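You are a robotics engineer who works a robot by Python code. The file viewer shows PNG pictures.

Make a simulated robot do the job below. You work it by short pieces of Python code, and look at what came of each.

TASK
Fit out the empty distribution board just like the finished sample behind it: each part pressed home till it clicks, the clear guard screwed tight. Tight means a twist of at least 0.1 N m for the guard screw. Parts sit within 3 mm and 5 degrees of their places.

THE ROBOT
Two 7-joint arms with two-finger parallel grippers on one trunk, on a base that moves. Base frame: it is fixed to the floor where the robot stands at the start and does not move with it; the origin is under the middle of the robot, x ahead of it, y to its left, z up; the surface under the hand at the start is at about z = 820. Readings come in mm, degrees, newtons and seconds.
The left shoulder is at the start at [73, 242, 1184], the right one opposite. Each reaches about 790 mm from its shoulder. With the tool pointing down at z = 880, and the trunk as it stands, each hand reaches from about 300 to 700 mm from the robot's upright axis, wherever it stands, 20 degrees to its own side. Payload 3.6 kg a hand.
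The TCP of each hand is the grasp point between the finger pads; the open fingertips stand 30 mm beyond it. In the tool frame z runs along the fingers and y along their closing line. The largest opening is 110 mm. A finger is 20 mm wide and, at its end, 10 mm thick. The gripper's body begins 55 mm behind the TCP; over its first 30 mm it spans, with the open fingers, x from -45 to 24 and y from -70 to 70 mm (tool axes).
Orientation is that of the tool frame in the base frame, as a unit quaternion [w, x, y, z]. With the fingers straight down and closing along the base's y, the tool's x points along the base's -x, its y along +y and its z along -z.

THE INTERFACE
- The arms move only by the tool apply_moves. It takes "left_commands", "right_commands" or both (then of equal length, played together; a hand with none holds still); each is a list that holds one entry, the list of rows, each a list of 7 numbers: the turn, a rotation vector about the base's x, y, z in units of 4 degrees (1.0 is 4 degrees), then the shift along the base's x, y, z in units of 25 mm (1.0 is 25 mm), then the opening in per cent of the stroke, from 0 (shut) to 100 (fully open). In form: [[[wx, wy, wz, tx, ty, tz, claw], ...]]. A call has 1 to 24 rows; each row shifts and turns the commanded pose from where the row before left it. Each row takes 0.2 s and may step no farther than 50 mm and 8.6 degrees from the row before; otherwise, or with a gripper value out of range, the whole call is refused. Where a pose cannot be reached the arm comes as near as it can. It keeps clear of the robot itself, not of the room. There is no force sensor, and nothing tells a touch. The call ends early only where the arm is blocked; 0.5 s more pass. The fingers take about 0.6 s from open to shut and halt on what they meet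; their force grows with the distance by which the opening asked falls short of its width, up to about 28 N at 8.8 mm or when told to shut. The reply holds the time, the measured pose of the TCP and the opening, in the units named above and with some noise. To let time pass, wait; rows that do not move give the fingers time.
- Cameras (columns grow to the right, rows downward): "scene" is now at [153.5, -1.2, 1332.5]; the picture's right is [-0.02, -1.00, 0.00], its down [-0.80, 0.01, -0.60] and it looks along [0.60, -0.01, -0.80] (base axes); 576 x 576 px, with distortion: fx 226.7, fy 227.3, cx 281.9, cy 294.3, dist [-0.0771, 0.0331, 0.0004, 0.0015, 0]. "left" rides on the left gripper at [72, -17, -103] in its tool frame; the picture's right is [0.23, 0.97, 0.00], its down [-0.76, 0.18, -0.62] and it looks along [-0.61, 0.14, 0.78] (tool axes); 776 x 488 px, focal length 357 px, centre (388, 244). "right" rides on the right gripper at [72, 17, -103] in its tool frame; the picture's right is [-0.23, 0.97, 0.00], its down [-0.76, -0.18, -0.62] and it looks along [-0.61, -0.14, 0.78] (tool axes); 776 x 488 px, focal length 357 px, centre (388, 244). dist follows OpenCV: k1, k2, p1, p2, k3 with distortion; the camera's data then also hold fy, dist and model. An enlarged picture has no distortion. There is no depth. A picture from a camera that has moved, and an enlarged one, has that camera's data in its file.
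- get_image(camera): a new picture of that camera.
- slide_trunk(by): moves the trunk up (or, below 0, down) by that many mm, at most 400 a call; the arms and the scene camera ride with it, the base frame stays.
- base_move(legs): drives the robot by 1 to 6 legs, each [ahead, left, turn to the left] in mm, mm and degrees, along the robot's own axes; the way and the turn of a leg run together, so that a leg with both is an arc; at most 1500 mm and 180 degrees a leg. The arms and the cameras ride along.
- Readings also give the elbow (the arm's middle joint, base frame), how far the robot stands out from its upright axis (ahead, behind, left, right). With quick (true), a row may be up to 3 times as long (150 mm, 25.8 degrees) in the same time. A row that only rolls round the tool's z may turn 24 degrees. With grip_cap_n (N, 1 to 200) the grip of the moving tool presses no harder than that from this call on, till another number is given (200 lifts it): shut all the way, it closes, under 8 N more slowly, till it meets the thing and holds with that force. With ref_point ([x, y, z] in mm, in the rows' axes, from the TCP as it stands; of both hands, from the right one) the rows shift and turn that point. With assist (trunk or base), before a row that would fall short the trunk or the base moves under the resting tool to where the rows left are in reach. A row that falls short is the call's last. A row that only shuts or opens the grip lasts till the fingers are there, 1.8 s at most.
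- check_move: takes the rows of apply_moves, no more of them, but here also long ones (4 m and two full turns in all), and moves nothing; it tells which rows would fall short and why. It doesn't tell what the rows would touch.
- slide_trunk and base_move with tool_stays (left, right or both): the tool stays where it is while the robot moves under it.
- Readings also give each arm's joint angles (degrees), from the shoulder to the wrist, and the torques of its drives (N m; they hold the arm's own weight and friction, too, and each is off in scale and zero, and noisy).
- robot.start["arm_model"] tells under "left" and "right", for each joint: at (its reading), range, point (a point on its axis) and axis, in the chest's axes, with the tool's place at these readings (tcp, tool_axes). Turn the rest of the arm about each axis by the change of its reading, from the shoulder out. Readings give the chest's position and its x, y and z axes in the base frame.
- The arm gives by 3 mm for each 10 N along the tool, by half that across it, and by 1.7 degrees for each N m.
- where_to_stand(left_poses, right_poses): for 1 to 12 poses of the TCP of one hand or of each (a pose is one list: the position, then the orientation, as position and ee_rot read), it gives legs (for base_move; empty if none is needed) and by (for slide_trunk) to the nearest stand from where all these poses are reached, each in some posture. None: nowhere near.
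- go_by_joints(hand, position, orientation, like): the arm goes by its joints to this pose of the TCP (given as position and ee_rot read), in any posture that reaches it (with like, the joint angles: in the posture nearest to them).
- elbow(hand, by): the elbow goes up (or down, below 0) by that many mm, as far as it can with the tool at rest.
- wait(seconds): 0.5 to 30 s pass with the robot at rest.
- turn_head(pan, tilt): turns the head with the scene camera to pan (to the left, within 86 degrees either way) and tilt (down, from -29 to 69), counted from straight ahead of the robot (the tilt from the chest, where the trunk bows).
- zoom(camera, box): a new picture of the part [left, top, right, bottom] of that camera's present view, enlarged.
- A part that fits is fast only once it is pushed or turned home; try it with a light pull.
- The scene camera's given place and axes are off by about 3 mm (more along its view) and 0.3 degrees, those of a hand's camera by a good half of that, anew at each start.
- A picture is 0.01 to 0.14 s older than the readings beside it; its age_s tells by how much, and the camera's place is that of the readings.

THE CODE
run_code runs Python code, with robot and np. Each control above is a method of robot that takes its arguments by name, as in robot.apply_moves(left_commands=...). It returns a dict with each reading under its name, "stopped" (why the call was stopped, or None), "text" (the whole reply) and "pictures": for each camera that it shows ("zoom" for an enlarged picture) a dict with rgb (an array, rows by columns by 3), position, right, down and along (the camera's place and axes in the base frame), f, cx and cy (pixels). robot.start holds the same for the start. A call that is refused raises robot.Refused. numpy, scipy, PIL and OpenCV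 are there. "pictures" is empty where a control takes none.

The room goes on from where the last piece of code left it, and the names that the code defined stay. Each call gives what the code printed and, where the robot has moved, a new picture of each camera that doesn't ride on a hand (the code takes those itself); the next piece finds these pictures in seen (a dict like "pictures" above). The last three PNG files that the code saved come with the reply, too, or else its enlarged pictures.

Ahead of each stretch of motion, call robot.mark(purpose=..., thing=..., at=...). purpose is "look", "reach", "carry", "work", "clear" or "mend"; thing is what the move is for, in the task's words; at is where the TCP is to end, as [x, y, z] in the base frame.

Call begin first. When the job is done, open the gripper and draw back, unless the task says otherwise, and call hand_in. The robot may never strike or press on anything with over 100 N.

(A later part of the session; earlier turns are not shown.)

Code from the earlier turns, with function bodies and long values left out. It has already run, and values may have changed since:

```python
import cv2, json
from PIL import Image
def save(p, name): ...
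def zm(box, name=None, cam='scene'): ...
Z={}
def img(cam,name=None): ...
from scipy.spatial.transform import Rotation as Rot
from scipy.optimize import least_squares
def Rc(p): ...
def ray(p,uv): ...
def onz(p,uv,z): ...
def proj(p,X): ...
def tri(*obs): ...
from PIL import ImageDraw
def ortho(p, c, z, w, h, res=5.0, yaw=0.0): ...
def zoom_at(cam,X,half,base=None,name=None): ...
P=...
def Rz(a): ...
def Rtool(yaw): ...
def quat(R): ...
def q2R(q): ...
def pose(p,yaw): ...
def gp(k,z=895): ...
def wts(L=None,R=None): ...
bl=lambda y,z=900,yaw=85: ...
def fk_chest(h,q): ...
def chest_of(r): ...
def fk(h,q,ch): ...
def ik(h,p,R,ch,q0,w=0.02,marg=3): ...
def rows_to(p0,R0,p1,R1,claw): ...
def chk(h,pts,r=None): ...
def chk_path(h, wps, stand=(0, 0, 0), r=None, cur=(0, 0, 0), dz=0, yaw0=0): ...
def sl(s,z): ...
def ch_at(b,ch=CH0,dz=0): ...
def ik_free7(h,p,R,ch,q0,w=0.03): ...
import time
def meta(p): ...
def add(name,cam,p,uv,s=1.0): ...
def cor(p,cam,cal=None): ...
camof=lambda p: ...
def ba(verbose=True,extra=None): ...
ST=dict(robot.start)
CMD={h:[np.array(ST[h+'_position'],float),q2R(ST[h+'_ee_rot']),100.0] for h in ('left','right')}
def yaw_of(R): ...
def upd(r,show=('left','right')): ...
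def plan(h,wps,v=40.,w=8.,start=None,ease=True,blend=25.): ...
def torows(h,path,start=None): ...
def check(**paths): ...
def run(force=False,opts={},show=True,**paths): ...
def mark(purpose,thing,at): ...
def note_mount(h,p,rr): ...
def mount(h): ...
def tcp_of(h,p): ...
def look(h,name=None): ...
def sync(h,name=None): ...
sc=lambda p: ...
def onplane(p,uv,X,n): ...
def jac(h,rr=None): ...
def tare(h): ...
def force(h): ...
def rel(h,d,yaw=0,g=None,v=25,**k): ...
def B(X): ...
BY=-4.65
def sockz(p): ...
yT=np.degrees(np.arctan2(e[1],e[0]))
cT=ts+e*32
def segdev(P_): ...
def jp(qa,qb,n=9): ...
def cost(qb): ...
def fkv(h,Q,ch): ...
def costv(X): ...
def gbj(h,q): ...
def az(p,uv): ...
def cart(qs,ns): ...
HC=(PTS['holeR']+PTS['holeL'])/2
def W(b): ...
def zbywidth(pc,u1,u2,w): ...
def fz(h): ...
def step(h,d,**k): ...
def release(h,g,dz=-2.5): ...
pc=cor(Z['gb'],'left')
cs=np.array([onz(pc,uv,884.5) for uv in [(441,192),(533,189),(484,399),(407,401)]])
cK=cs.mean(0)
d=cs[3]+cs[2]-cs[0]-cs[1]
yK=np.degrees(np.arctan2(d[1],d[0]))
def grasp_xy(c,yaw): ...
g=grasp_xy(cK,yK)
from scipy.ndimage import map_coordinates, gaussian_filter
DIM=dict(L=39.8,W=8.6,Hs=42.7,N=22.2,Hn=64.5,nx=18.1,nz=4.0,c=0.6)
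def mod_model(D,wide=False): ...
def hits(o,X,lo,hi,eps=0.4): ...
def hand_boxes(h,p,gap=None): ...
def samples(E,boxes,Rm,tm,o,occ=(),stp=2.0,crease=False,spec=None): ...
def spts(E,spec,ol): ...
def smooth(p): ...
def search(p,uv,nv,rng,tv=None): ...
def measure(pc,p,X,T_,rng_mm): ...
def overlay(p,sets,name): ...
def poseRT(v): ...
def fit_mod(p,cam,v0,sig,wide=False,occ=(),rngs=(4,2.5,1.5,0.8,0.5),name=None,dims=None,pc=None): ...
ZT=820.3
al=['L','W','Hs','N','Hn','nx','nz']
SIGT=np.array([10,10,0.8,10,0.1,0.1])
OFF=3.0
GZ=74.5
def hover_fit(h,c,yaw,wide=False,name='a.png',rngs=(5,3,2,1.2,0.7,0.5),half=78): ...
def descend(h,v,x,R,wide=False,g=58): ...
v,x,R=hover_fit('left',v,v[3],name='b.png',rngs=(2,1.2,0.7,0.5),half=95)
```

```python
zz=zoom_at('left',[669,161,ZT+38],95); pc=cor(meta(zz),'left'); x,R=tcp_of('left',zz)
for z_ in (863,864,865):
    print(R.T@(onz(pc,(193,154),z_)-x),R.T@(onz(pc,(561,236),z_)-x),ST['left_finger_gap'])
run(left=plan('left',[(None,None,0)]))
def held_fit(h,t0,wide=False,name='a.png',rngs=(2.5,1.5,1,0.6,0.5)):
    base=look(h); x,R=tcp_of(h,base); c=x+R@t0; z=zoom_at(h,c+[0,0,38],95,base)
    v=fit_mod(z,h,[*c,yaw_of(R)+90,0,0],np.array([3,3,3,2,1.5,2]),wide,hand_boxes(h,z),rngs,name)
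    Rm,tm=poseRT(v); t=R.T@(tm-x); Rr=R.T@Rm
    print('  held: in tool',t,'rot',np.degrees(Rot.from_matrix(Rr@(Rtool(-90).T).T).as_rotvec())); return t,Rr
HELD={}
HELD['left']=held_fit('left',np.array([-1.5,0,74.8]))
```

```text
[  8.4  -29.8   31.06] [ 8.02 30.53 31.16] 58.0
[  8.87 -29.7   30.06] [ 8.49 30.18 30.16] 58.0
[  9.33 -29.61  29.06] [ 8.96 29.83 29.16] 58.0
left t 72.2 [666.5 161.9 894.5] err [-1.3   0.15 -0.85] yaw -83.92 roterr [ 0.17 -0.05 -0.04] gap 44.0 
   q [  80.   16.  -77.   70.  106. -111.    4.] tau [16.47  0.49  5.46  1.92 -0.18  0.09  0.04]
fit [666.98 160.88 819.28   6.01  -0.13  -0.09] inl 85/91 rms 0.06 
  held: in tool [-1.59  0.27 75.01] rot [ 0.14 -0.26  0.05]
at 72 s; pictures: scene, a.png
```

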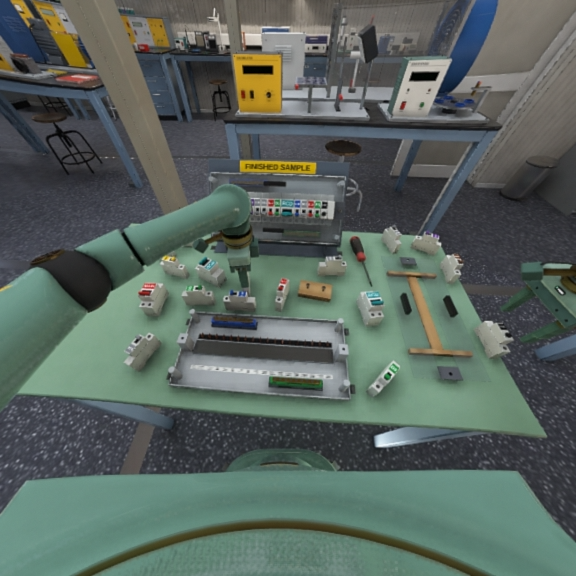

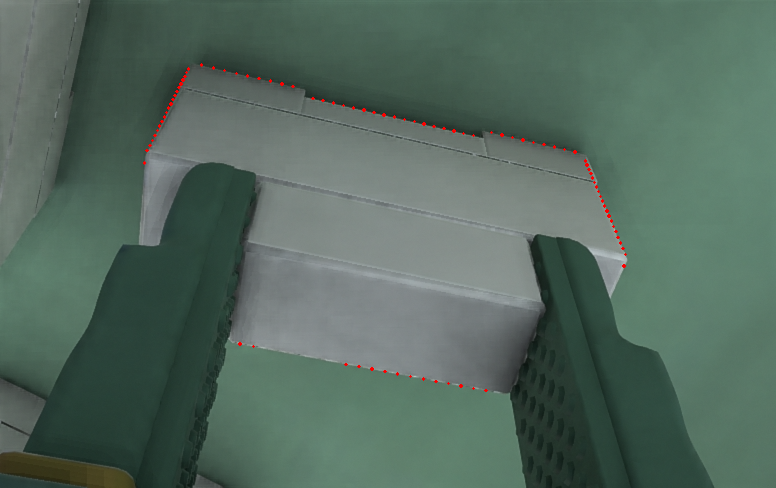

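```python
ZSEAT=827.4
def slot_y(s): return (9.5-s)*18.0
def place_pose(h,s,dz,dy=0):
    t,Rr=HELD[h]; Rt=Rtool(BY-90); return W([0,slot_y(s)+dy,ZSEAT+dz])-Rt@t,Rt
g,Rt=place_pose('left',18,22)
mark('carry','blank module',g-[0,0,22])
c=CMD['left'][0]
run(left=plan('left',[(c+[0,0,95],None,None),([g[0],g[1],985],Rt,None),(g,None,None)]))
p,x,R=sync('left','a.png'); H4=p
Z['k2']=zm([400,0,700,189],'b.png','left')
```

```text
left t 75.4 [460.2 -41.2 922.3] err [ 0.01  0.56 -2.11] yaw -94.46 roterr [-0.07  0.25  0.19] gap 44.0 
   q [  84.   -6.  -89.   91.  113. -113.   40.] tau [13.8  -1.59  6.35  1.89  0.11 -0.08  0.08]
left true [460.8  -42.33 923.21] yaw -94.53 tilt [-0.28 -0.27] minus cmd [ 0.61 -0.57 -1.2 ] [-0.27  0.28  0.12]
at 75 s; pictures: scene, a.png, b.png
```

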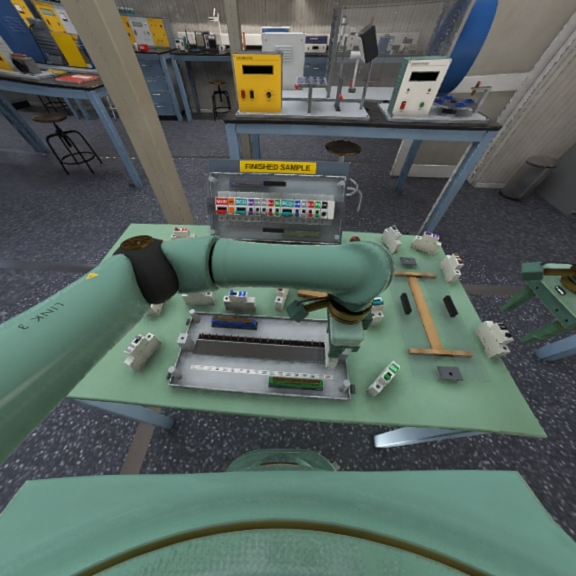

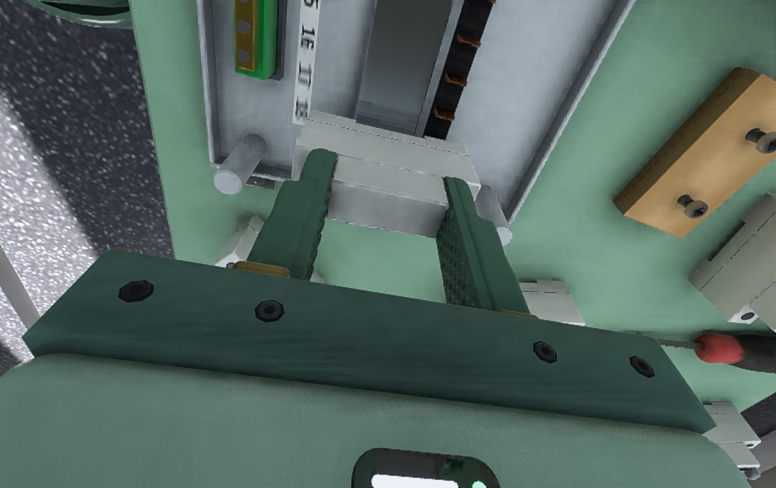

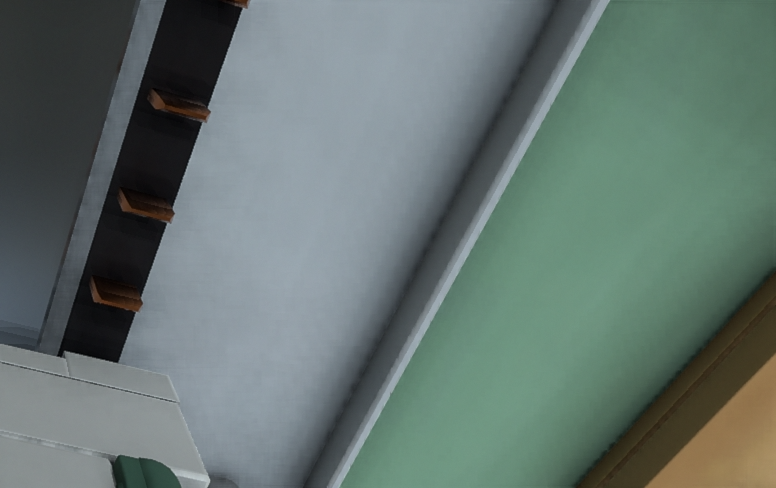

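```python
Z['k3']=zm([375,25,505,107],'a.png','left')
Z['k4']=zm([270,0,510,151],'b.png','left')
def ortho_b(p,cam,cb,z,w,h,res):
    c=W([cb[0],cb[1],0]); return ortho(cor(meta(p),cam)|{'rgb':p['rgb']},c,z,w,h,res,BY)[0]
def ticks(im,cb,res,stepmm=5):
    im=Image.fromarray(im); d=ImageDraw.Draw(im); Wd,H=im.size
    for xx in range(-100,101,stepmm):
        v=H/2-(xx-cb[0])*res
        if 0<=v<H: d.line([0,v,8,v],fill=(255,255,0)); d.text((10,v-5),str(xx),fill=(255,255,0))
    return np.array(im)
ims=[ticks(ortho_b(Z['k4'],'left',(0,-115),831,22,130,7),(0,-115),7),ticks(ortho_b(Z['sg3'],'left',(0,-45),831,22,130,7),(0,-45),7),ticks(ortho_b(Z['sb3'],'right',(0,115),831,22,130,7),(0,115),7),ticks(ortho_b(Z['c3'],'scene',(0,0),831,22,130,7),(0,0),7)]
Image.fromarray(np.concatenate(ims,1)).save('c.png')
```

```text
at 75 s; pictures: a.png, b.png, c.png
```

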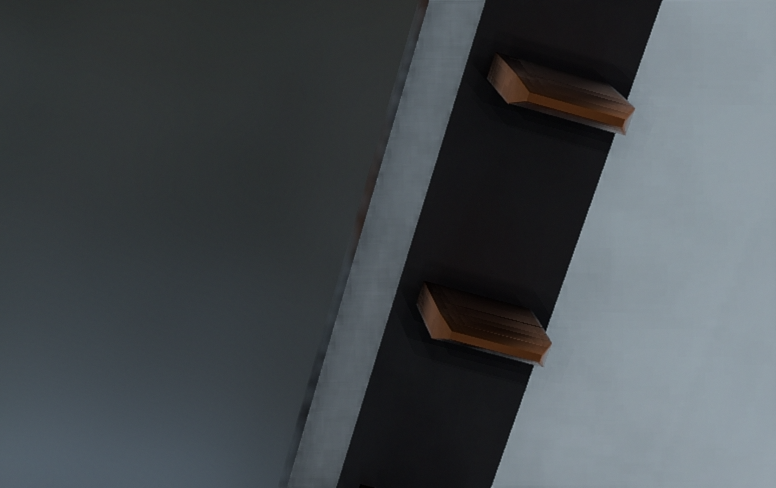

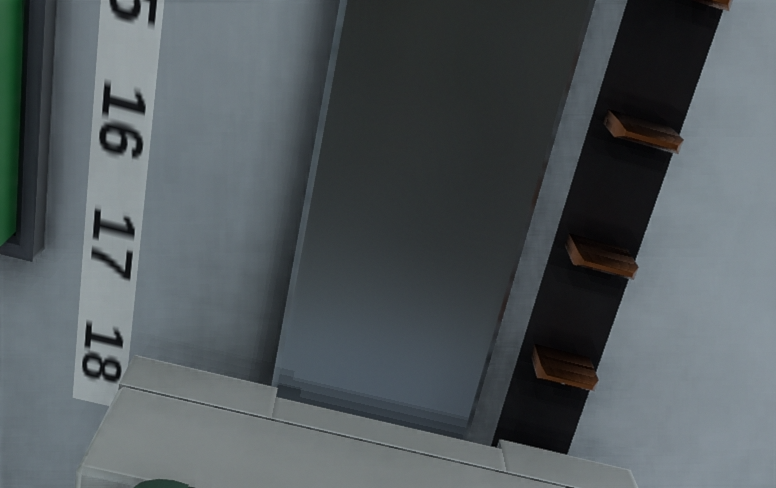

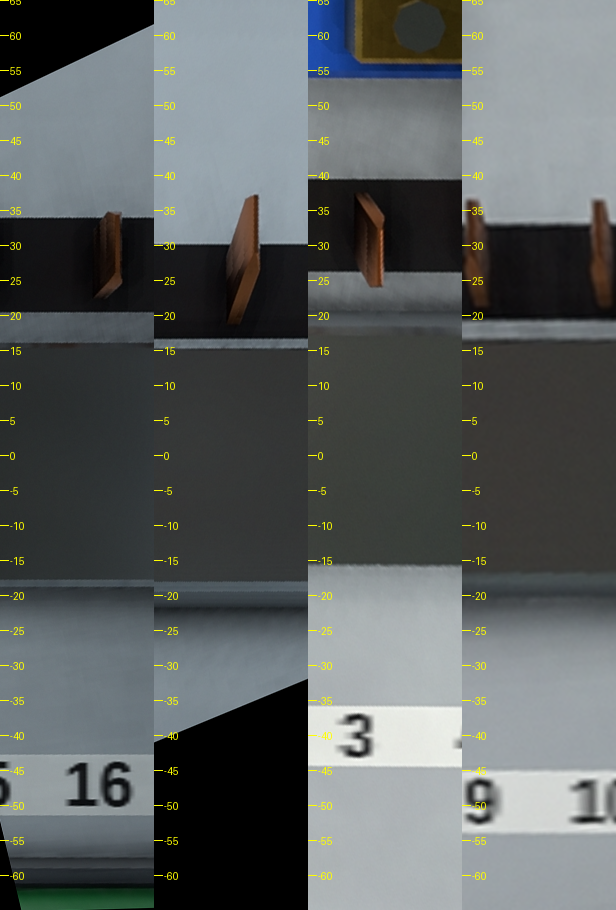

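```python
BD=dict(zf=3.2,s0=-51.0,s1=-42.0,zc=4.5,c0=23.0,c1=37.0,zr=11.0,rw=17.5,t0=25.0,t1=35.0,tt=1.25,zt=18.0,tc=0.7,rc=0.9)
def board_model(D,smin=1,smax=18):
    E=[];bx=[];A_=np.array; X_,Y_,Z_=np.eye(3); ya,yb=slot_y(smax)-9,slot_y(smin)+9
    flat=lambda x,z,s:(A_([x,ya+1,z]),A_([x,yb-1,z]),Z_,-Z_,0.0)
    E+=[flat(D['s0'],D['zf'],-1),flat(D['s1'],D['zf'],1),flat(D['c0'],D['zc'],-1),flat(D['c1'],D['zc'],1)]
    if smax==18: E.append((A_([D['s0'],-162,D['zf']]),A_([D['s1'],-162,D['zf']]),Z_,-Z_,0.0))
    if smin==1: E.append((A_([D['s0'],162,D['zf']]),A_([D['s1'],162,D['zf']]),Z_,-Z_,0.0))
    for s in (1,-1): E.append((A_([s*D['rw'],ya+1,D['zr']]),A_([s*D['rw'],yb-1,D['zr']]),Z_,s*X_,D['rc']))
    bx.append(([-D['rw'],-163,0],[D['rw'],163,D['zr']]))
    for k in range(smin,smax+1):
        y=slot_y(k); t0,t1,tt,zt,zc,c=D['t0'],D['t1'],D['tt'],D['zt'],D['zc'],D['tc']
        for s in (1,-1):
            E.append((A_([t0,y+s*tt,zt]),A_([t1,y+s*tt,zt]),Z_,s*Y_,c))
            for xx,n in ((t0,-X_),(t1,X_)): E.append((A_([xx,y+s*tt,zc]),A_([xx,y+s*tt,zt-0.5]),n,s*Y_,0.0))
        bx.append(([t0,y-tt,zc],[t1,y+tt,zt]))
    return E,bx
def board_spec(E,bx,Rm,tm,pc,occ):
    o=pc['position']; spec=samples(E,bx,Rm,tm,o,occ,stp=1.2)
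    spec=[(i,f) for n,(i,f) in enumerate(spec) if np.linalg.norm(E[i][1]-E[i][0])<30 or n%2==0]
    X,T_=spts(E,spec,Rm.T@(o-tm)); uv=proj(pc,X@Rm.T+tm); dep=(X@Rm.T+tm-o)@Rc(pc)[2]
    H=488 if pc['cam']!='scene' else 576; Wd=776 if pc['cam']!='scene' else 576
    ok=(uv[:,0]>5)&(uv[:,0]<Wd-6)&(uv[:,1]>5)&(uv[:,1]<H-6)&(dep>20)
    return [s for s,k in zip(spec,ok) if k]
def mod_boxes(v,wide=False,m=1.5):
    Rm,tm=poseRT(v); return [(Rm,tm,np.array(lo)-m,np.array(hi)+m) for lo,hi in mod_model(DIM,wide)[1][2:4]]+[(Rm,tm,np.array([-40-m,-8.65-9*wide-m,-m]),np.array([40+m,8.65+9*wide+m,10]))]
VB0=np.array([HC[0],HC[1],ZT,BY,0,0])
SIGB=np.array([1.5,1.5,1.2,0.2,0.12,0.12])
def fit_board(views,dims=(),rngs=(3,2,1.2,0.7,0.5),names=None,smax=18):
    # views: (picture, cam, occluders)
    D=dict(BD); dk=list(dims); V=np.array([VB0]*len(views)); pcs=[cor(meta(p),c)|{'cam':c} for p,c,_ in views]
    # rotate about the point that is looked at, so the priors stay uncoupled
    piv=[Rz(-BY)@(onz(pc,(pc['cx']*0+(388 if pc['cam']!='scene' else 288),244),830)-VB0[:3]) for pc in pcs]
    def RT(v,k):
        Rm,tm=poseRT(v); return Rm,tm+(Rz(BY)-Rm)@piv[k]
    for rng in rngs:
        E,bx=board_model(D,1,smax); dat=[]
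        for k,((p,c,occ),pc) in enumerate(zip(views,pcs)):
            Rm,tm=RT(V[k],k); spec=board_spec(E,bx,Rm,tm,pc,occ); X,T_=spts(E,spec,Rm.T@(pc['position']-tm))
            dat.append((spec,X)+measure(pc,p,X@Rm.T+tm,T_@Rm.T,rng))
        def errs(x):
            out=[]; E2=board_model({**D,**dict(zip(dk,x[6*len(V):]))},1,smax)[0] if dk else None
            for k,(spec,X,m,nv,ok,ppm) in enumerate(dat):
                Rm,tm=RT(x[6*k:6*k+6],k)
                if dk: X=spts(E2,spec,Rm.T@(pcs[k]['position']-tm))[0]
                uv=proj(pcs[k],X@Rm.T+tm); out.append((((uv-m)*nv).sum(1)[ok]/ppm,uv))
            return out
        def res(x):
            e=np.concatenate([a for a,_ in errs(x)]); sc_=max(rng/4,0.1); e=np.sign(e)*np.sqrt(np.log1p((e/sc_)**2))*sc_/0.2
            return np.r_[e,((x[:6*len(V)].reshape(-1,6)-VB0)/SIGB).ravel(),(x[6*len(V):]-[BD[k] for k in dk])/2.0]
        s=least_squares(res,np.r_[V.ravel(),[D[k] for k in dk]],max_nfev=12); V=s.x[:6*len(V)].reshape(-1,6); D.update(zip(dk,s.x[6*len(V):]))
    for k,(e,uv) in enumerate(errs(s.x)):
        print('board',V[k]-VB0,'inl %d/%d rms %.2f'%((abs(e)<0.3).sum(),len(uv),np.sqrt(np.mean(e[abs(e)<0.3]**2))))
        if names and names[k]: overlay(views[k][0],[(uv,(0,255,255))],names[k])
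    if dk: print({k:round(float(D[k]),2) for k in dk})
    return [RT(V[k],k) for k in range(len(V))],D,[uv for _,uv in errs(s.x)]
xh,Rh=tcp_of('left',H4); t,Rr=HELD['left']; vh=np.r_[xh+Rh@t,yaw_of(Rh)+90,0,0]
views=[(Z['k4'],'left',mod_boxes(vh)),(Z['sg3'],'left',[]),(Z['sb3'],'right',hand_boxes('right',Z['sb3'],13)),(Z['k3'],'left',[]),(Z['c3'],'scene',[])]
t_=time.time()
o_,D_,_=fit_board(views,dims=['zf','s0','s1','zc','c0','c1','zr','t0','t1','tt','zt'],names=['a.png','b.png','c.png',None,None]); print(time.time()-t_)
```

```text
board [ 0.41 -0.35  0.86  0.06 -0.1   0.02] inl 152/204 rms 0.08
board [-0.08 -1.99 -1.97  0.15  0.    0.01] inl 107/150 rms 0.09
board [ 1.69 -0.3  -0.84 -0.22  0.03 -0.2 ] inl 270/280 rms 0.06
board [ 0.23 -2.45  1.26  0.02 -0.02  0.01] inl 69/86 rms 0.06
board [ 2.01  0.18 -0.79 -0.03  0.09 -0.03] inl 648/718 rms 0.08
{'zf': 2.71, 's0': -53.21, 's1': -44.15, 'zc': 2.83, 'c0': 21.37, 'c1': 35.21, 'zr': 12.17, 't0': 23.24, 't1': 33.29, 'tt': 1.0, 'zt': 14.85}
78.27246236801147
at 75 s; pictures: a.png, b.png, c.png
```

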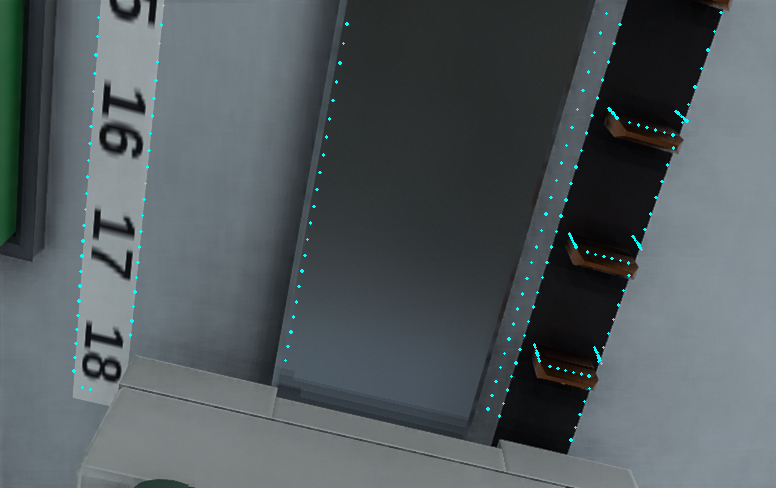

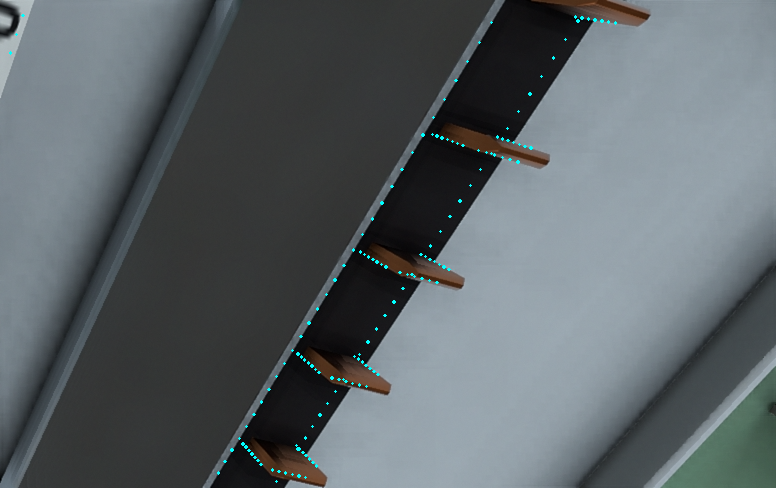

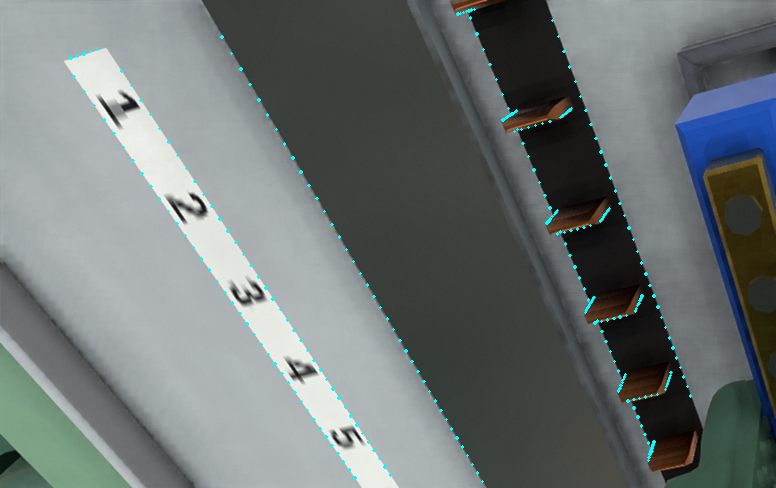

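```python
BD=dict(zf=3.2,s0=-51.5,s1=-42.5,zc=3.6,c0=23.0,c1=37.0,t0=25.0,t1=35.0,tt=1.2,zs=15.5,zt=18.0)
def tooth_pts(D,k):
    y=slot_y(k); return np.array([[x_,y+s*w,z_] for x_ in (D['t0'],D['t1']) for s in (1,-1) for w,z_ in ((D['tt'],D['zc']),(D['tt'],D['zs']),(0.2,D['zt']))])
def orange_blobs(p):
    a=gaussian_filter(np.asarray(p['rgb'],float),(0.8,0.8,0)); m=((a[...,0]-a[...,2])/(a[...,0]+a[...,2]+30)>0.075)&(a[...,0]>a[...,1]*1.08)
    m=cv2.morphologyEx(m.astype(np.uint8),cv2.MORPH_CLOSE,np.ones((3,3),np.uint8))
    cs,_=cv2.findContours(m,cv2.RETR_EXTERNAL,cv2.CHAIN_APPROX_NONE); out=[]
    for c in cs:
        hl=cv2.convexHull(c)[:,0].astype(float)
        if cv2.contourArea(hl.astype(np.float32))>80 and hl.min()>1 and hl[:,0].max()<m.shape[1]-2 and hl[:,1].max()<m.shape[0]-2: out.append(hl)
    return out
ANG=np.radians(np.arange(0,360,22.5)); DIRS=np.c_[np.cos(ANG),np.sin(ANG)]
def search_pol(p,uv,nv,rng,sign):
    g=smooth(p).mean(2); s=np.arange(-rng-1,rng+1.01,0.5); tv=np.c_[-nv[:,1],nv[:,0]]; pr=0
    for k in (-3,0,3):
        q=uv[:,None]+nv[:,None]*s[None,:,None]+k*tv[:,None]; pr=pr+map_coordinates(g,[q[...,1],q[...,0]],order=1,mode='nearest')/3
    gr=(pr[:,4:]-pr[:,:-4])*sign[:,None]; s2=s[2:-2]; j=np.clip(gr.argmax(1),1,len(s2)-2); i=np.arange(len(j))
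    # take the half-way point in plain brightness around the found edge
    lin=np.exp(pr); jj=j+2; lo=np.clip(jj-6,0,len(s)-1); hi=np.clip(jj+6,0,len(s)-1); out=np.zeros(len(j))
    for n in i:
        seg=lin[n,lo[n]:hi[n]+1]; mid=(seg[0]+seg[-1])/2; sg=(seg-mid)*sign[n]; k=np.argmax(sg>0)
        out[n]=s[lo[n]+k]-0.5*(sg[k]/(sg[k]-sg[k-1]) if k>0 else 0)
    return out,gr[i,j]>0.03
def fit_board(views,dims=(),names=None,quiet=False):
    D=dict(BD); dk=list(dims); V=np.array([VB0]*len(views)); pcs=[cor(meta(p),c) for p,c,_ in views]
    piv=[Rz(-BY)@(onz(pc,(p['rgb'].shape[1]/2,p['rgb'].shape[0]/2),830)-VB0[:3]) for pc,(p,_,_) in zip(pcs,views)]
    def RT(v,k):
        Rm,tm=poseRT(v); return Rm,tm+(Rz(BY)-Rm)@piv[k]
    ys=np.arange(-159,160,2.0); LK=[('s0','zf',1),('s1','zf',-1),('c0','zc',-1),('c1','zc',1)]
    def lines(D): return np.array([[D[a],y,D[b]] for a,b,_ in LK for y in ys])
    pol=np.repeat([s for _,_,s in LK],len(ys)); blobs=[orange_blobs(p) for p,_,_ in views]
    for rng in (3.5,1.5,0.7):
        dat=[]
        for k,((p,c,occ),pc) in enumerate(zip(views,pcs)):
            Rm,tm=RT(V[k],k); o=pc['position']; Xb=lines(D); X=Xb@Rm.T+tm; uv=proj(pc,X); H,Wd=p['rgb'].shape[:2]; dep=(X-o)@Rc(pc)[2]
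            ok=(uv[:,0]>12)&(uv[:,0]<Wd-12)&(uv[:,1]>6)&(uv[:,1]<H-6)&(dep>20); ol=Rm.T@(o-tm)
            for kk in range(1,19): ok&=~hits(ol,Xb,[24,slot_y(kk)-2.5,0],[36,slot_y(kk)+2.5,19],0)
            ok&=~hits(ol,Xb,[-18.3,-163,0],[18.3,163,11],0)
            for Ro,to,lo,hi in occ: ok&=~hits(Ro.T@(o-to),(X-to)@Ro,lo,hi,0)
            ii=np.where(ok)[0]; uv=uv[ii]; t=proj(pc,X[ii]+Rm[:,1])-uv; t/=np.linalg.norm(t,axis=1)[:,None]; nv=np.c_[-t[:,1],t[:,0]]
            nv*=np.sign(((proj(pc,X[ii]+Rm[:,0])-uv)*nv).sum(1))[:,None]; ppm=pc['f']/np.median(dep[ii])
            s,g=search_pol(p,uv,nv,max(rng*ppm,4),pol[ii]); tl=[]
            for kk in range(1,19):
                Xt=tooth_pts(D,kk)@Rm.T+tm
                if any(hits(Ro.T@(o-to),(Xt-to)@Ro,lo,hi,0).any() for Ro,to,lo,hi in occ): continue
                ut=proj(pc,Xt); sup=(ut@DIRS.T).max(0)
                for b in blobs[k]:
                    sb=(b@DIRS.T).max(0)+0.3
                    if np.abs(sb-sup).max()<(rng+1.3)*ppm: tl.append((kk,sb)); break
            dat.append((ii[g],(uv+nv*s[:,None])[g],nv[g],ppm,tl))
        def errs(x):
            D2={**D,**dict(zip(dk,x[6*len(V):]))}; Xb=lines(D2); out=[]
            for k,(ii,m,nv,ppm,tl) in enumerate(dat):
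                Rm,tm=RT(x[6*k:6*k+6],k); uv=proj(pcs[k],Xb[ii]@Rm.T+tm); e1=((uv-m)*nv).sum(1)/ppm
                if tl:
                    ut=proj(pcs[k],np.array([tooth_pts(D2,kk) for kk,_ in tl])@Rm.T+tm); e2=(((ut@DIRS.T).max(1)-np.array([sb for _,sb in tl]))/ppm).ravel(); uv=np.r_[uv,ut.reshape(-1,2)]
                else: e2=np.zeros(0)
                out.append((e1,e2,uv))
            return out
        def res(x):
            o_=errs(x); sc_=max(rng/4,0.15); f=lambda e:np.sign(e)*np.sqrt(np.log1p((e/sc_)**2))*sc_
            return np.r_[f(np.concatenate([a[0] for a in o_]))/0.2,f(np.concatenate([a[1] for a in o_]))/0.3,((x[:6*len(V)].reshape(-1,6)-VB0)/SIGB).ravel(),(x[6*len(V):]-[BD[k] for k in dk])/1.5]
        s=least_squares(res,np.r_[V.ravel(),[D[k] for k in dk]],max_nfev=15); V=s.x[:6*len(V)].reshape(-1,6); D.update(zip(dk,s.x[6*len(V):]))
    o_=errs(s.x)
    for k,(e,e2,uv) in enumerate(o_):
        print('board',V[k]-VB0,'lines %d/%d rms %.2f'%((abs(e)<0.3).sum(),len(e),np.sqrt(np.mean(e[abs(e)<0.3]**2))),'teeth',[kk for kk,_ in dat[k][4]],'rms %.2f'%(np.sqrt(np.mean(e2**2)) if len(e2) else 9))
        if names and names[k]: overlay(views[k][0],[(uv,(0,255,255))],names[k])
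    if dk: print({k:round(float(D[k]),2) for k in dk})
    return [RT(V[k],k) for k in range(len(V))],D,[a[2] for a in o_]
t_=time.time()
o_,D_,_=fit_board(views[:4],dims=['s0','s1','zc','c1','t0','t1','tt','zs','zt'],names=['a.png','b.png','c.png',None,None]); print(time.time()-t_)
```

```text
board [-1.5  -2.57  0.13  0.04 -0.02 -0.01] lines 109/109 rms 0.01 teeth [15, 16, 17] rms 0.21
board [-1.61 -1.92 -0.27  0.06  0.   -0.02] lines 25/25 rms 0.02 teeth [10, 11, 12] rms 0.14
board [ 0.2  -0.   -1.07 -0.27  0.02 -0.1 ] lines 156/156 rms 0.03 teeth [2, 3, 4, 5] rms 0.23
board [-1.48 -2.42  0.29  0.03 -0.01 -0.01] lines 31/31 rms 0.02 teeth [15, 16] rms 0.15
{'s0': -51.47, 's1': -42.46, 'zc': 3.69, 'c1': 37.02, 't0': 25.08, 't1': 35.0, 'tt': 1.05, 'zs': 14.07, 'zt': 15.41}
3.4018704891204834
at 75 s; pictures: a.png, b.png, c.png
```

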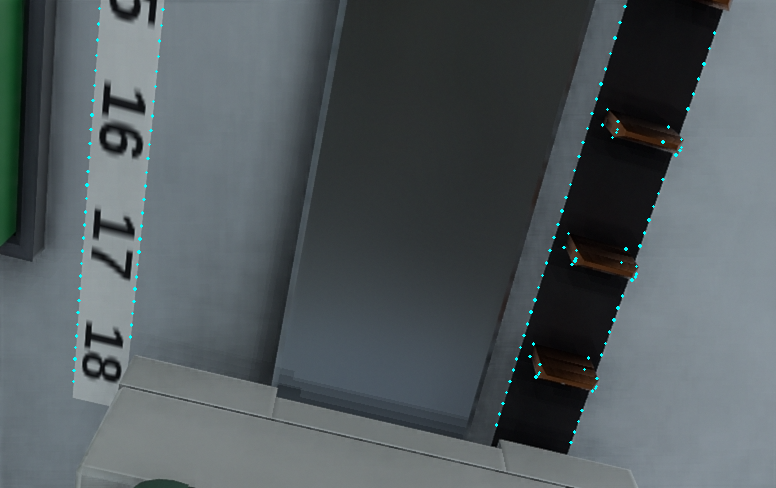

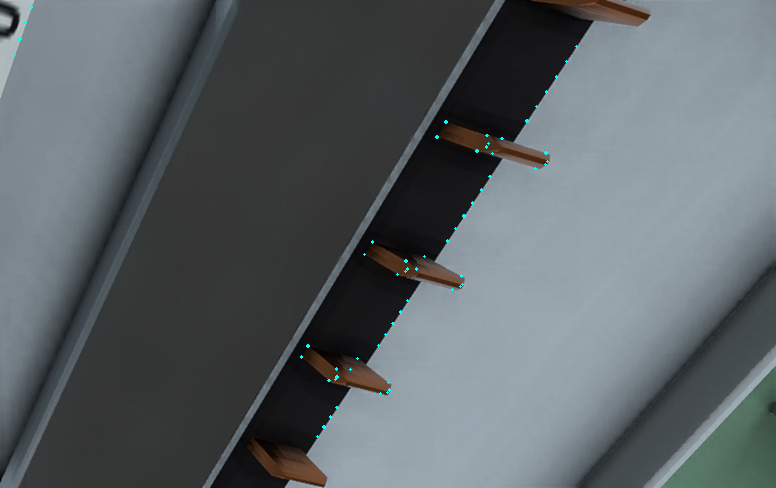

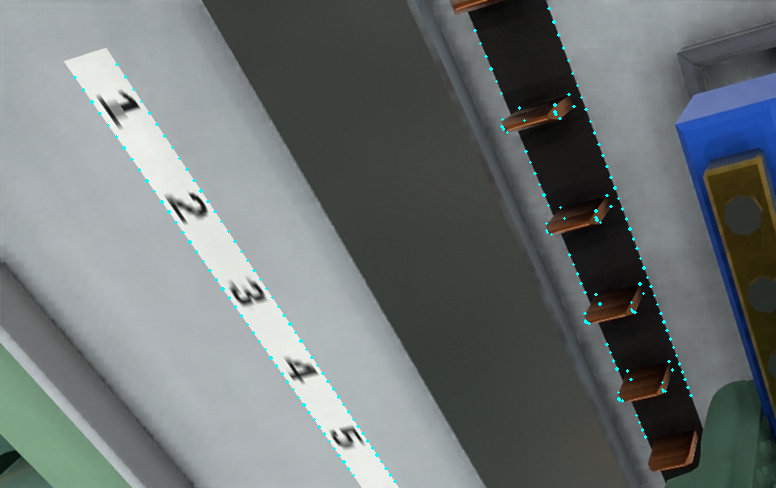

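```python
BD.update(zc=3.7,tt=1.05,zs=14.1,zt=15.4)
BOFF={'left':np.array([-1.5,-2.3,0]),'right':np.array([0.2,0,-0.5])}
def where(h,s,wide=False,name='a.png',refit=True):
    base=look(h); x,R=tcp_of(h,base); t,Rr=HELD[h]; c=x+R@t
    zmod=zoom_at(h,c+[0,0,38],95,base); pc=cor(meta(zmod),h)
    e=Rot.from_matrix(R@Rr).as_euler('ZYX',degrees=True)
    v=fit_mod(zmod,h,[*c,*e],np.array([0.7,0.7,0.7,0.3,0.3,0.5]) if refit else np.ones(6)*0.01,wide,hand_boxes(h,zmod),(1.2,0.8,0.5),None)
    Rm,tm=poseRT(v); HELD[h]=(R.T@(tm-x),R.T@Rm)
    zb=zm([258,0,518,164],None,h)
    (rt,),_,uvs=fit_board([(zb,h,mod_boxes(v,wide)+hand_boxes(h,zb))])
    Rb,tb=rt; pos=Rb.T@(tm-tb)-[0,slot_y(s),ZSEAT-ZT]; ang=Rot.from_matrix(Rb.T@Rm).as_euler('ZYX',degrees=True)
    pcb=cor(meta(zb),h); E,bx=mod_model(DIM,wide); sp=samples(E,bx,Rm,tm,pcb['position'],hand_boxes(h,zb)); X=spts(E,sp,Rm.T@(pcb['position']-tm))[0]
    rail=np.array([[sx*17.5,y,10.7] for sx in (1,-1) for y in np.arange(slot_y(s)+15,slot_y(s)+70,4.)])
    if name: overlay(zb,[(uvs[0],(0,255,255)),(proj(pcb,X@Rm.T+tm),(255,0,0)),(proj(pcb,rail@Rb.T+tb),(255,255,0))],name)
    print('  MODULE vs slot',s,pos,'yaw,pitch,roll',ang,'| in tool',HELD[h][0]); return pos,ang
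pos,ang=where('left',18)
```

```text
fit [460.62 -44.44 847.95  -4.57   0.41  -0.73] inl 82/91 rms 0.08 
board [-1.48 -2.6   0.08  0.03 -0.02 -0.02] lines 107/107 rms 0.02 teeth [15, 16, 17] rms 0.24
  MODULE vs slot 18 [ 1.63  1.65 20.47] yaw,pitch,roll [ 0.05  0.43 -0.72] | in tool [-1.73  0.32 75.27]
at 75 s; pictures: a.png
```

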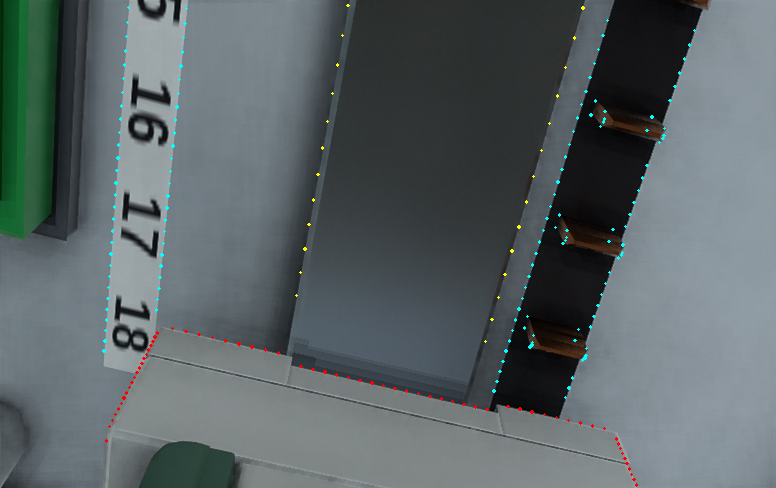

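```python
def nudge(h,pos,ang,dz_to,v=6,tilt=0.0):
    d=Rz(BY)@np.array([-pos[0],-pos[1],0]); c=CMD[h][0]; dz=dz_to-pos[2]
    Rn=Rz(BY)@Rot.from_euler('ZYX',[-ang[0],-ang[1]*tilt,-ang[2]*tilt],degrees=True).as_matrix()@Rz(-BY)
    lever=CMD[h][1]@HELD[h][0]; d=d-(Rn@lever-lever)*[1,1,0]
    run(**{h:plan(h,[(c+d+[0,0,dz*0.4],Rn@CMD[h][1],None),(c+d+[0,0,dz],None,None)],v=v,blend=0)},show=False)
nudge('left',pos,ang,10.5,tilt=0.5)
pos,ang=where('left',18); tare('left')
```

```text
fit [460.7  -44.19 838.31  -4.55  -0.14  -0.14] inl 85/91 rms 0.08 
board [ 0.39 -1.59 -0.1   0.02 -0.03 -0.01] lines 103/103 rms 0.02 teeth [15, 16, 17] rms 0.24
  MODULE vs slot 18 [-0.09  0.75 11.  ] yaw,pitch,roll [ 0.08 -0.11 -0.14] | in tool [-1.73  0.38 75.33]
at 76 s; pictures: scene, a.png
```

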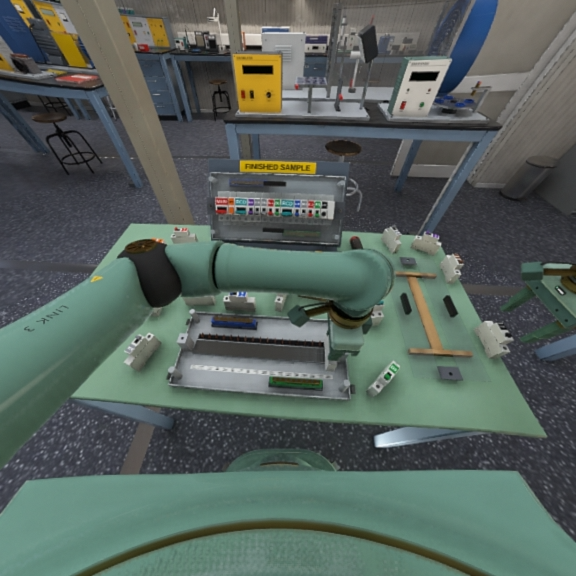

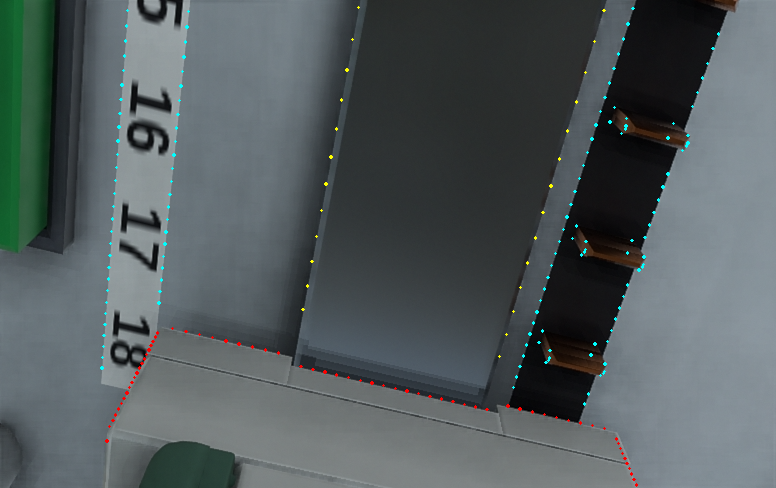

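```python
mark('work','blank module',W([0,slot_y(18)+1.7,902.5]))
d=Rz(BY)@np.array([-pos[0],-pos[1],0]); c=CMD['left'][0]
run(left=plan('left',[(c+d+[0,0,-1.5],None,None),(c+d+[0,0,-pos[2]-1],None,None)],v=2.5,blend=0,ease=False),show=False)
pos,ang=where('left',18); print(fz('left'))
```

```text
fit [458.43 -44.98 827.51  -4.56  -0.2    0.03] inl 80/91 rms 0.07 
board [-1.54 -2.08 -0.62  0.01 -0.04 -0.  ] lines 99/99 rms 0.03 teeth [15, 16, 17] rms 0.20
  MODULE vs slot 18 [-0.41  0.43  0.72] yaw,pitch,roll [ 0.08 -0.16  0.04] | in tool [-1.62  0.38 75.01]
[ 0.22 -0.41 -1.  ]
at 78 s; pictures: scene, a.png
```

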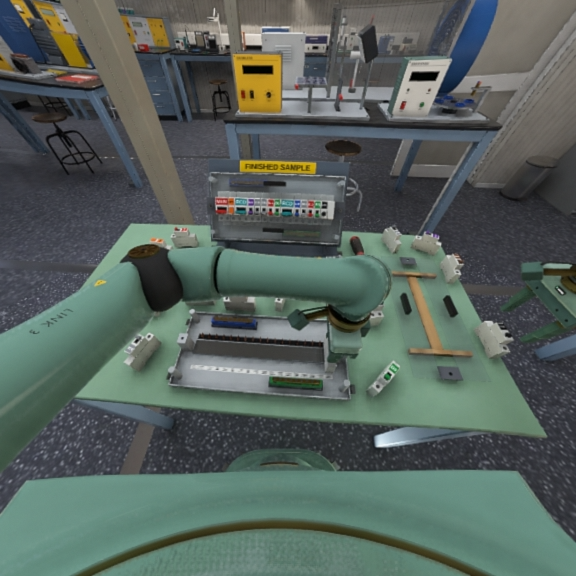

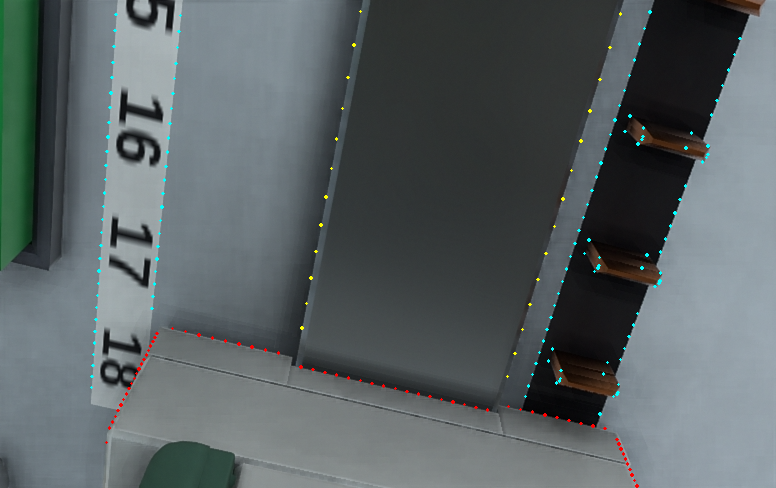

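```python
cz=CMD['left'][0][2]
run(left=plan('left',[(CMD['left'][0]+[0,0,-10],None,None)],v=2.5,ease=False),show=False)
pos,ang=where('left',18); print(fz('left'),ST['left_position'],CMD['left'][0])
```

```text
fit [458.82 -45.78 827.3   -4.46   0.09   0.05] inl 84/91 rms 0.08 
board [-1.53 -2.63  0.24  0.09 -0.03 -0.  ] lines 100/100 rms 0.02 teeth [15, 16, 17] rms 0.22
  MODULE vs slot 18 [-0.04  0.2  -0.34] yaw,pitch,roll [0.1  0.11 0.05] | in tool [-1.64  0.32 74.9 ]
[ -2.81  -2.09 -20.38] [458.9, -42.7, 902.1] [458.14 -44.47 892.44]
at 79 s; pictures: scene, a.png
```

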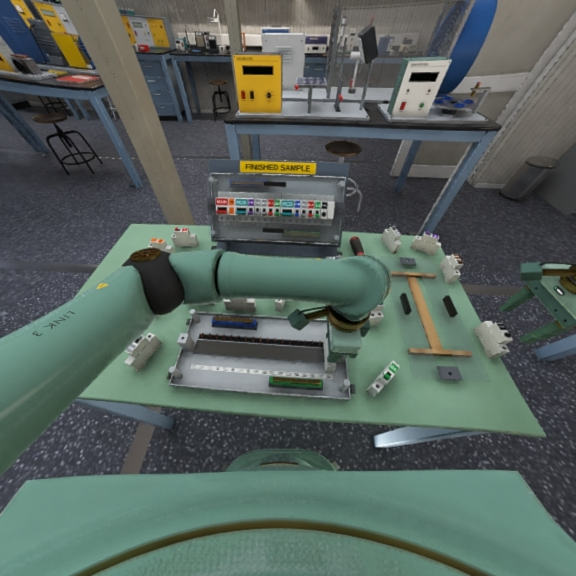

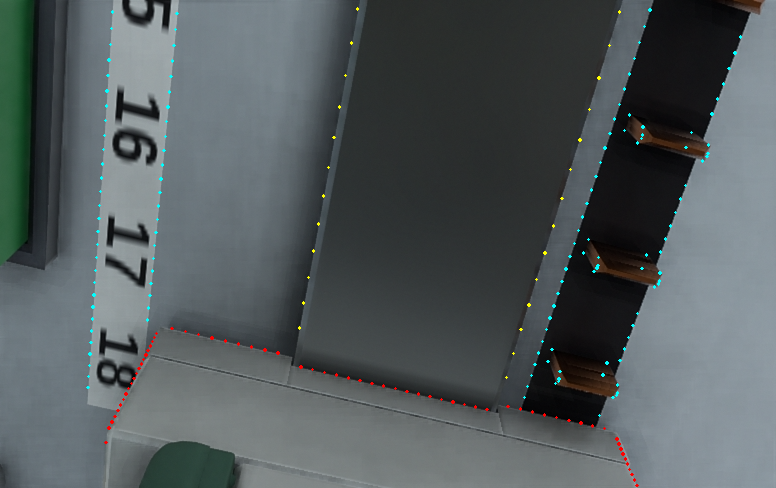

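```python
def pull(h,s,wide=False,amt=2.3):
    F=fz(h); rel(h,[0,0,-F[2]/2.7+amt],v=4,show=False); pos,ang=where(h,s,wide,None); F=fz(h); print('  PULL',F); return pos,F
pos,F=pull('left',18)
```

```text
fit [458.85 -45.69 827.36  -4.46   0.12   0.11] inl 83/91 rms 0.08 
board [-1.48 -2.54  0.27  0.08 -0.03 -0.01] lines 100/100 rms 0.02 teeth [15, 16, 17] rms 0.20
  MODULE vs slot 18 [-0.05  0.19 -0.32] yaw,pitch,roll [0.1  0.15 0.11] | in tool [-1.66  0.29 74.87]
  PULL [-2.37 -0.35  3.1 ]
at 80 s; pictures: scene, 411_zoom.png, 412_zoom.png
```

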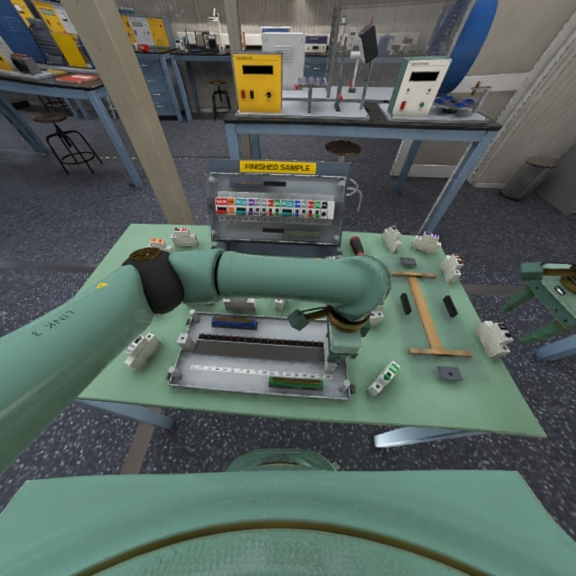

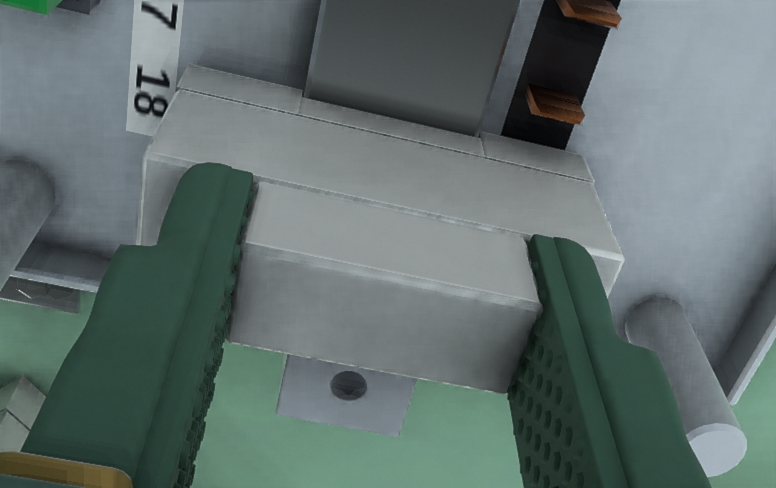

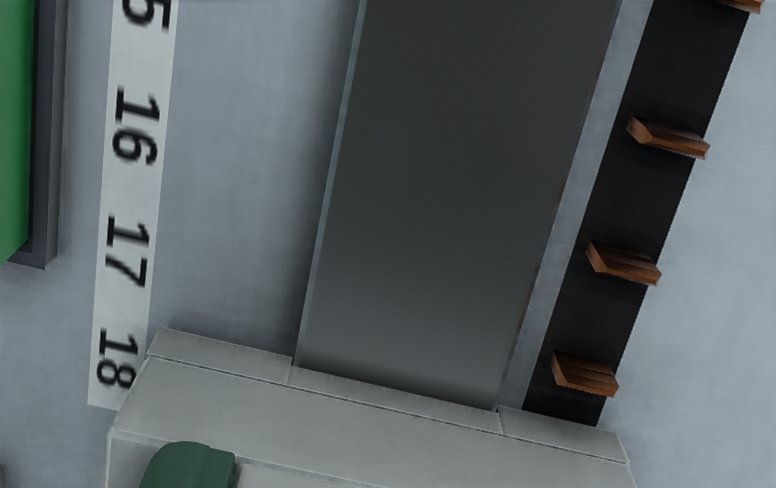

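```python
rel('left',[0,0,1.0],show=False); pos,ang=where('left',18); print(fz('left'),ST['left_position'],CMD['left'][0])
```

```text
fit [458.75 -45.77 827.35  -4.46   0.13   0.11] inl 83/91 rms 0.08 
board [-1.58 -2.62  0.26  0.08 -0.02 -0.01] lines 100/100 rms 0.02 teeth [15, 16, 17] rms 0.20
  MODULE vs slot 18 [-0.06  0.2  -0.31] yaw,pitch,roll [0.11 0.15 0.12] | in tool [-1.71  0.28 74.87]
[-2.22 -0.49  6.4 ] [458.9, -42.7, 902.1] [458.14 -44.47 903.29]
at 80 s; pictures: scene, a.png
```

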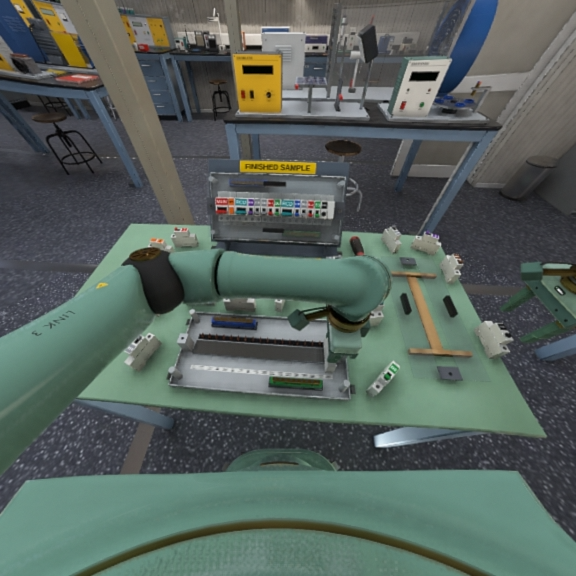

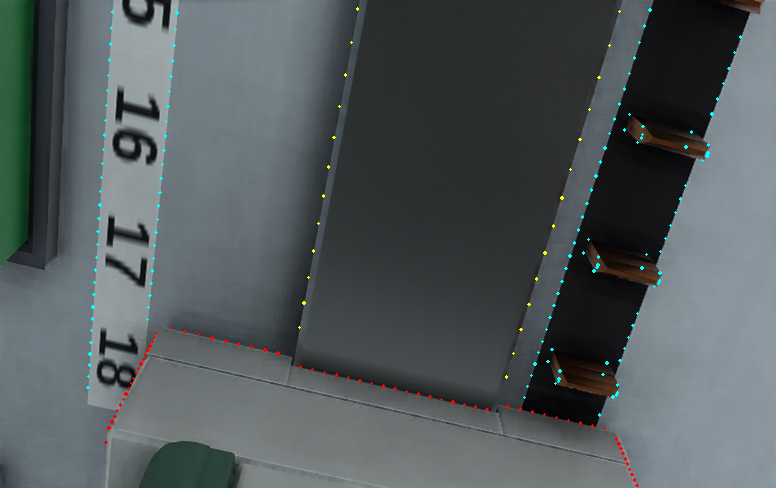

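```python
MOD={}; WIDE={'MAIN','RCDl','RCDr'}; tiles=[]
for k,(n,a,b) in P.items():
    pc=sc(Z[n]); A_=onz(pc,a,863);B_=onz(pc,b,885); d=B_-A_; d[2]=0; d/=np.linalg.norm(d); c=A_+d*32; y=np.degrees(np.arctan2(d[1],d[0]))
    print(k,end=' '); v=fit_mod(Z[n],'scene',[c[0],c[1],ZT,y,0,0],np.array([2,2,0.3,2,0.1,0.1]),k in WIDE,rngs=(2,1.2,0.8))
    MOD[k]=v
im=Image.fromarray(np.asarray(Z['p1']['rgb']).astype(np.uint8)); d=ImageDraw.Draw(im)
for k,v in MOD.items():
    Rm,tm=poseRT(v); E,bx=mod_model(DIM,k in WIDE); pc=sc(Z['p1']); X=spts(E,samples(E,bx,Rm,tm,pc['position']),Rm.T@(pc['position']-tm))[0]
    for u,w_ in proj(pc,X@Rm.T+tm): d.point([u,w_],fill=(255,0,0))
im.save('a.png')
```

```text
B10far fit [862.54 386.05 819.9  -89.42  -0.07   0.  ] inl 101/139 rms 0.15 
SPD fit [ 811.26  448.46  820.07 -101.81   -0.06    0.06] inl 77/134 rms 0.11 
B25 fit [727.92 383.31 819.87  70.92   0.05  -0.01] inl 96/135 rms 0.13 
MAIN fit [617.51 408.72 819.47  -3.58   0.06   0.06] inl 103/155 rms 0.14 
B6l fit [619.27 285.25 819.82  88.98   0.08  -0.02] inl 102/139 rms 0.15 
RCDl fit [ 704.65  270.89  820.35 -107.71   -0.02    0.02] inl 39/143 rms 0.13 
B20 fit [600.05 171.9  819.96 -94.05  -0.02   0.01] inl 106/142 rms 0.12 
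B10c fit [627.3   60.57 820.17 -16.74  -0.06   0.09] inl 99/133 rms 0.12 
B16l fit [466.19 385.47 819.79 155.99   0.06  -0.11] inl 114/143 rms 0.11 
B16c fit [723.67 -87.6  820.08  91.4    0.01  -0.01] inl 124/145 rms 0.13 
RCDr fit [ 581.68 -166.1   819.97    5.31   -0.03   -0.04] inl 110/150 rms 0.14 
B6r fit [ 400.12 -151.98  820.15  -48.84   -0.      0.14] inl 110/144 rms 0.07 
B16r fit [ 852.39 -308.68  820.1  -167.44    0.      0.06] inl 96/132 rms 0.12 
B32 fit [ 831.19 -421.54  820.16 -118.66   -0.02    0.02] inl 108/147 rms 0.13 
B40 fit [ 721.12 -453.83  820.17   -7.99   -0.     -0.09] inl 107/133 rms 0.13 
TIME fit [ 486.71 -446.37  819.88   -4.16    0.04   -0.09] inl 117/138 rms 0.11
at 80 s; pictures: a.png
```

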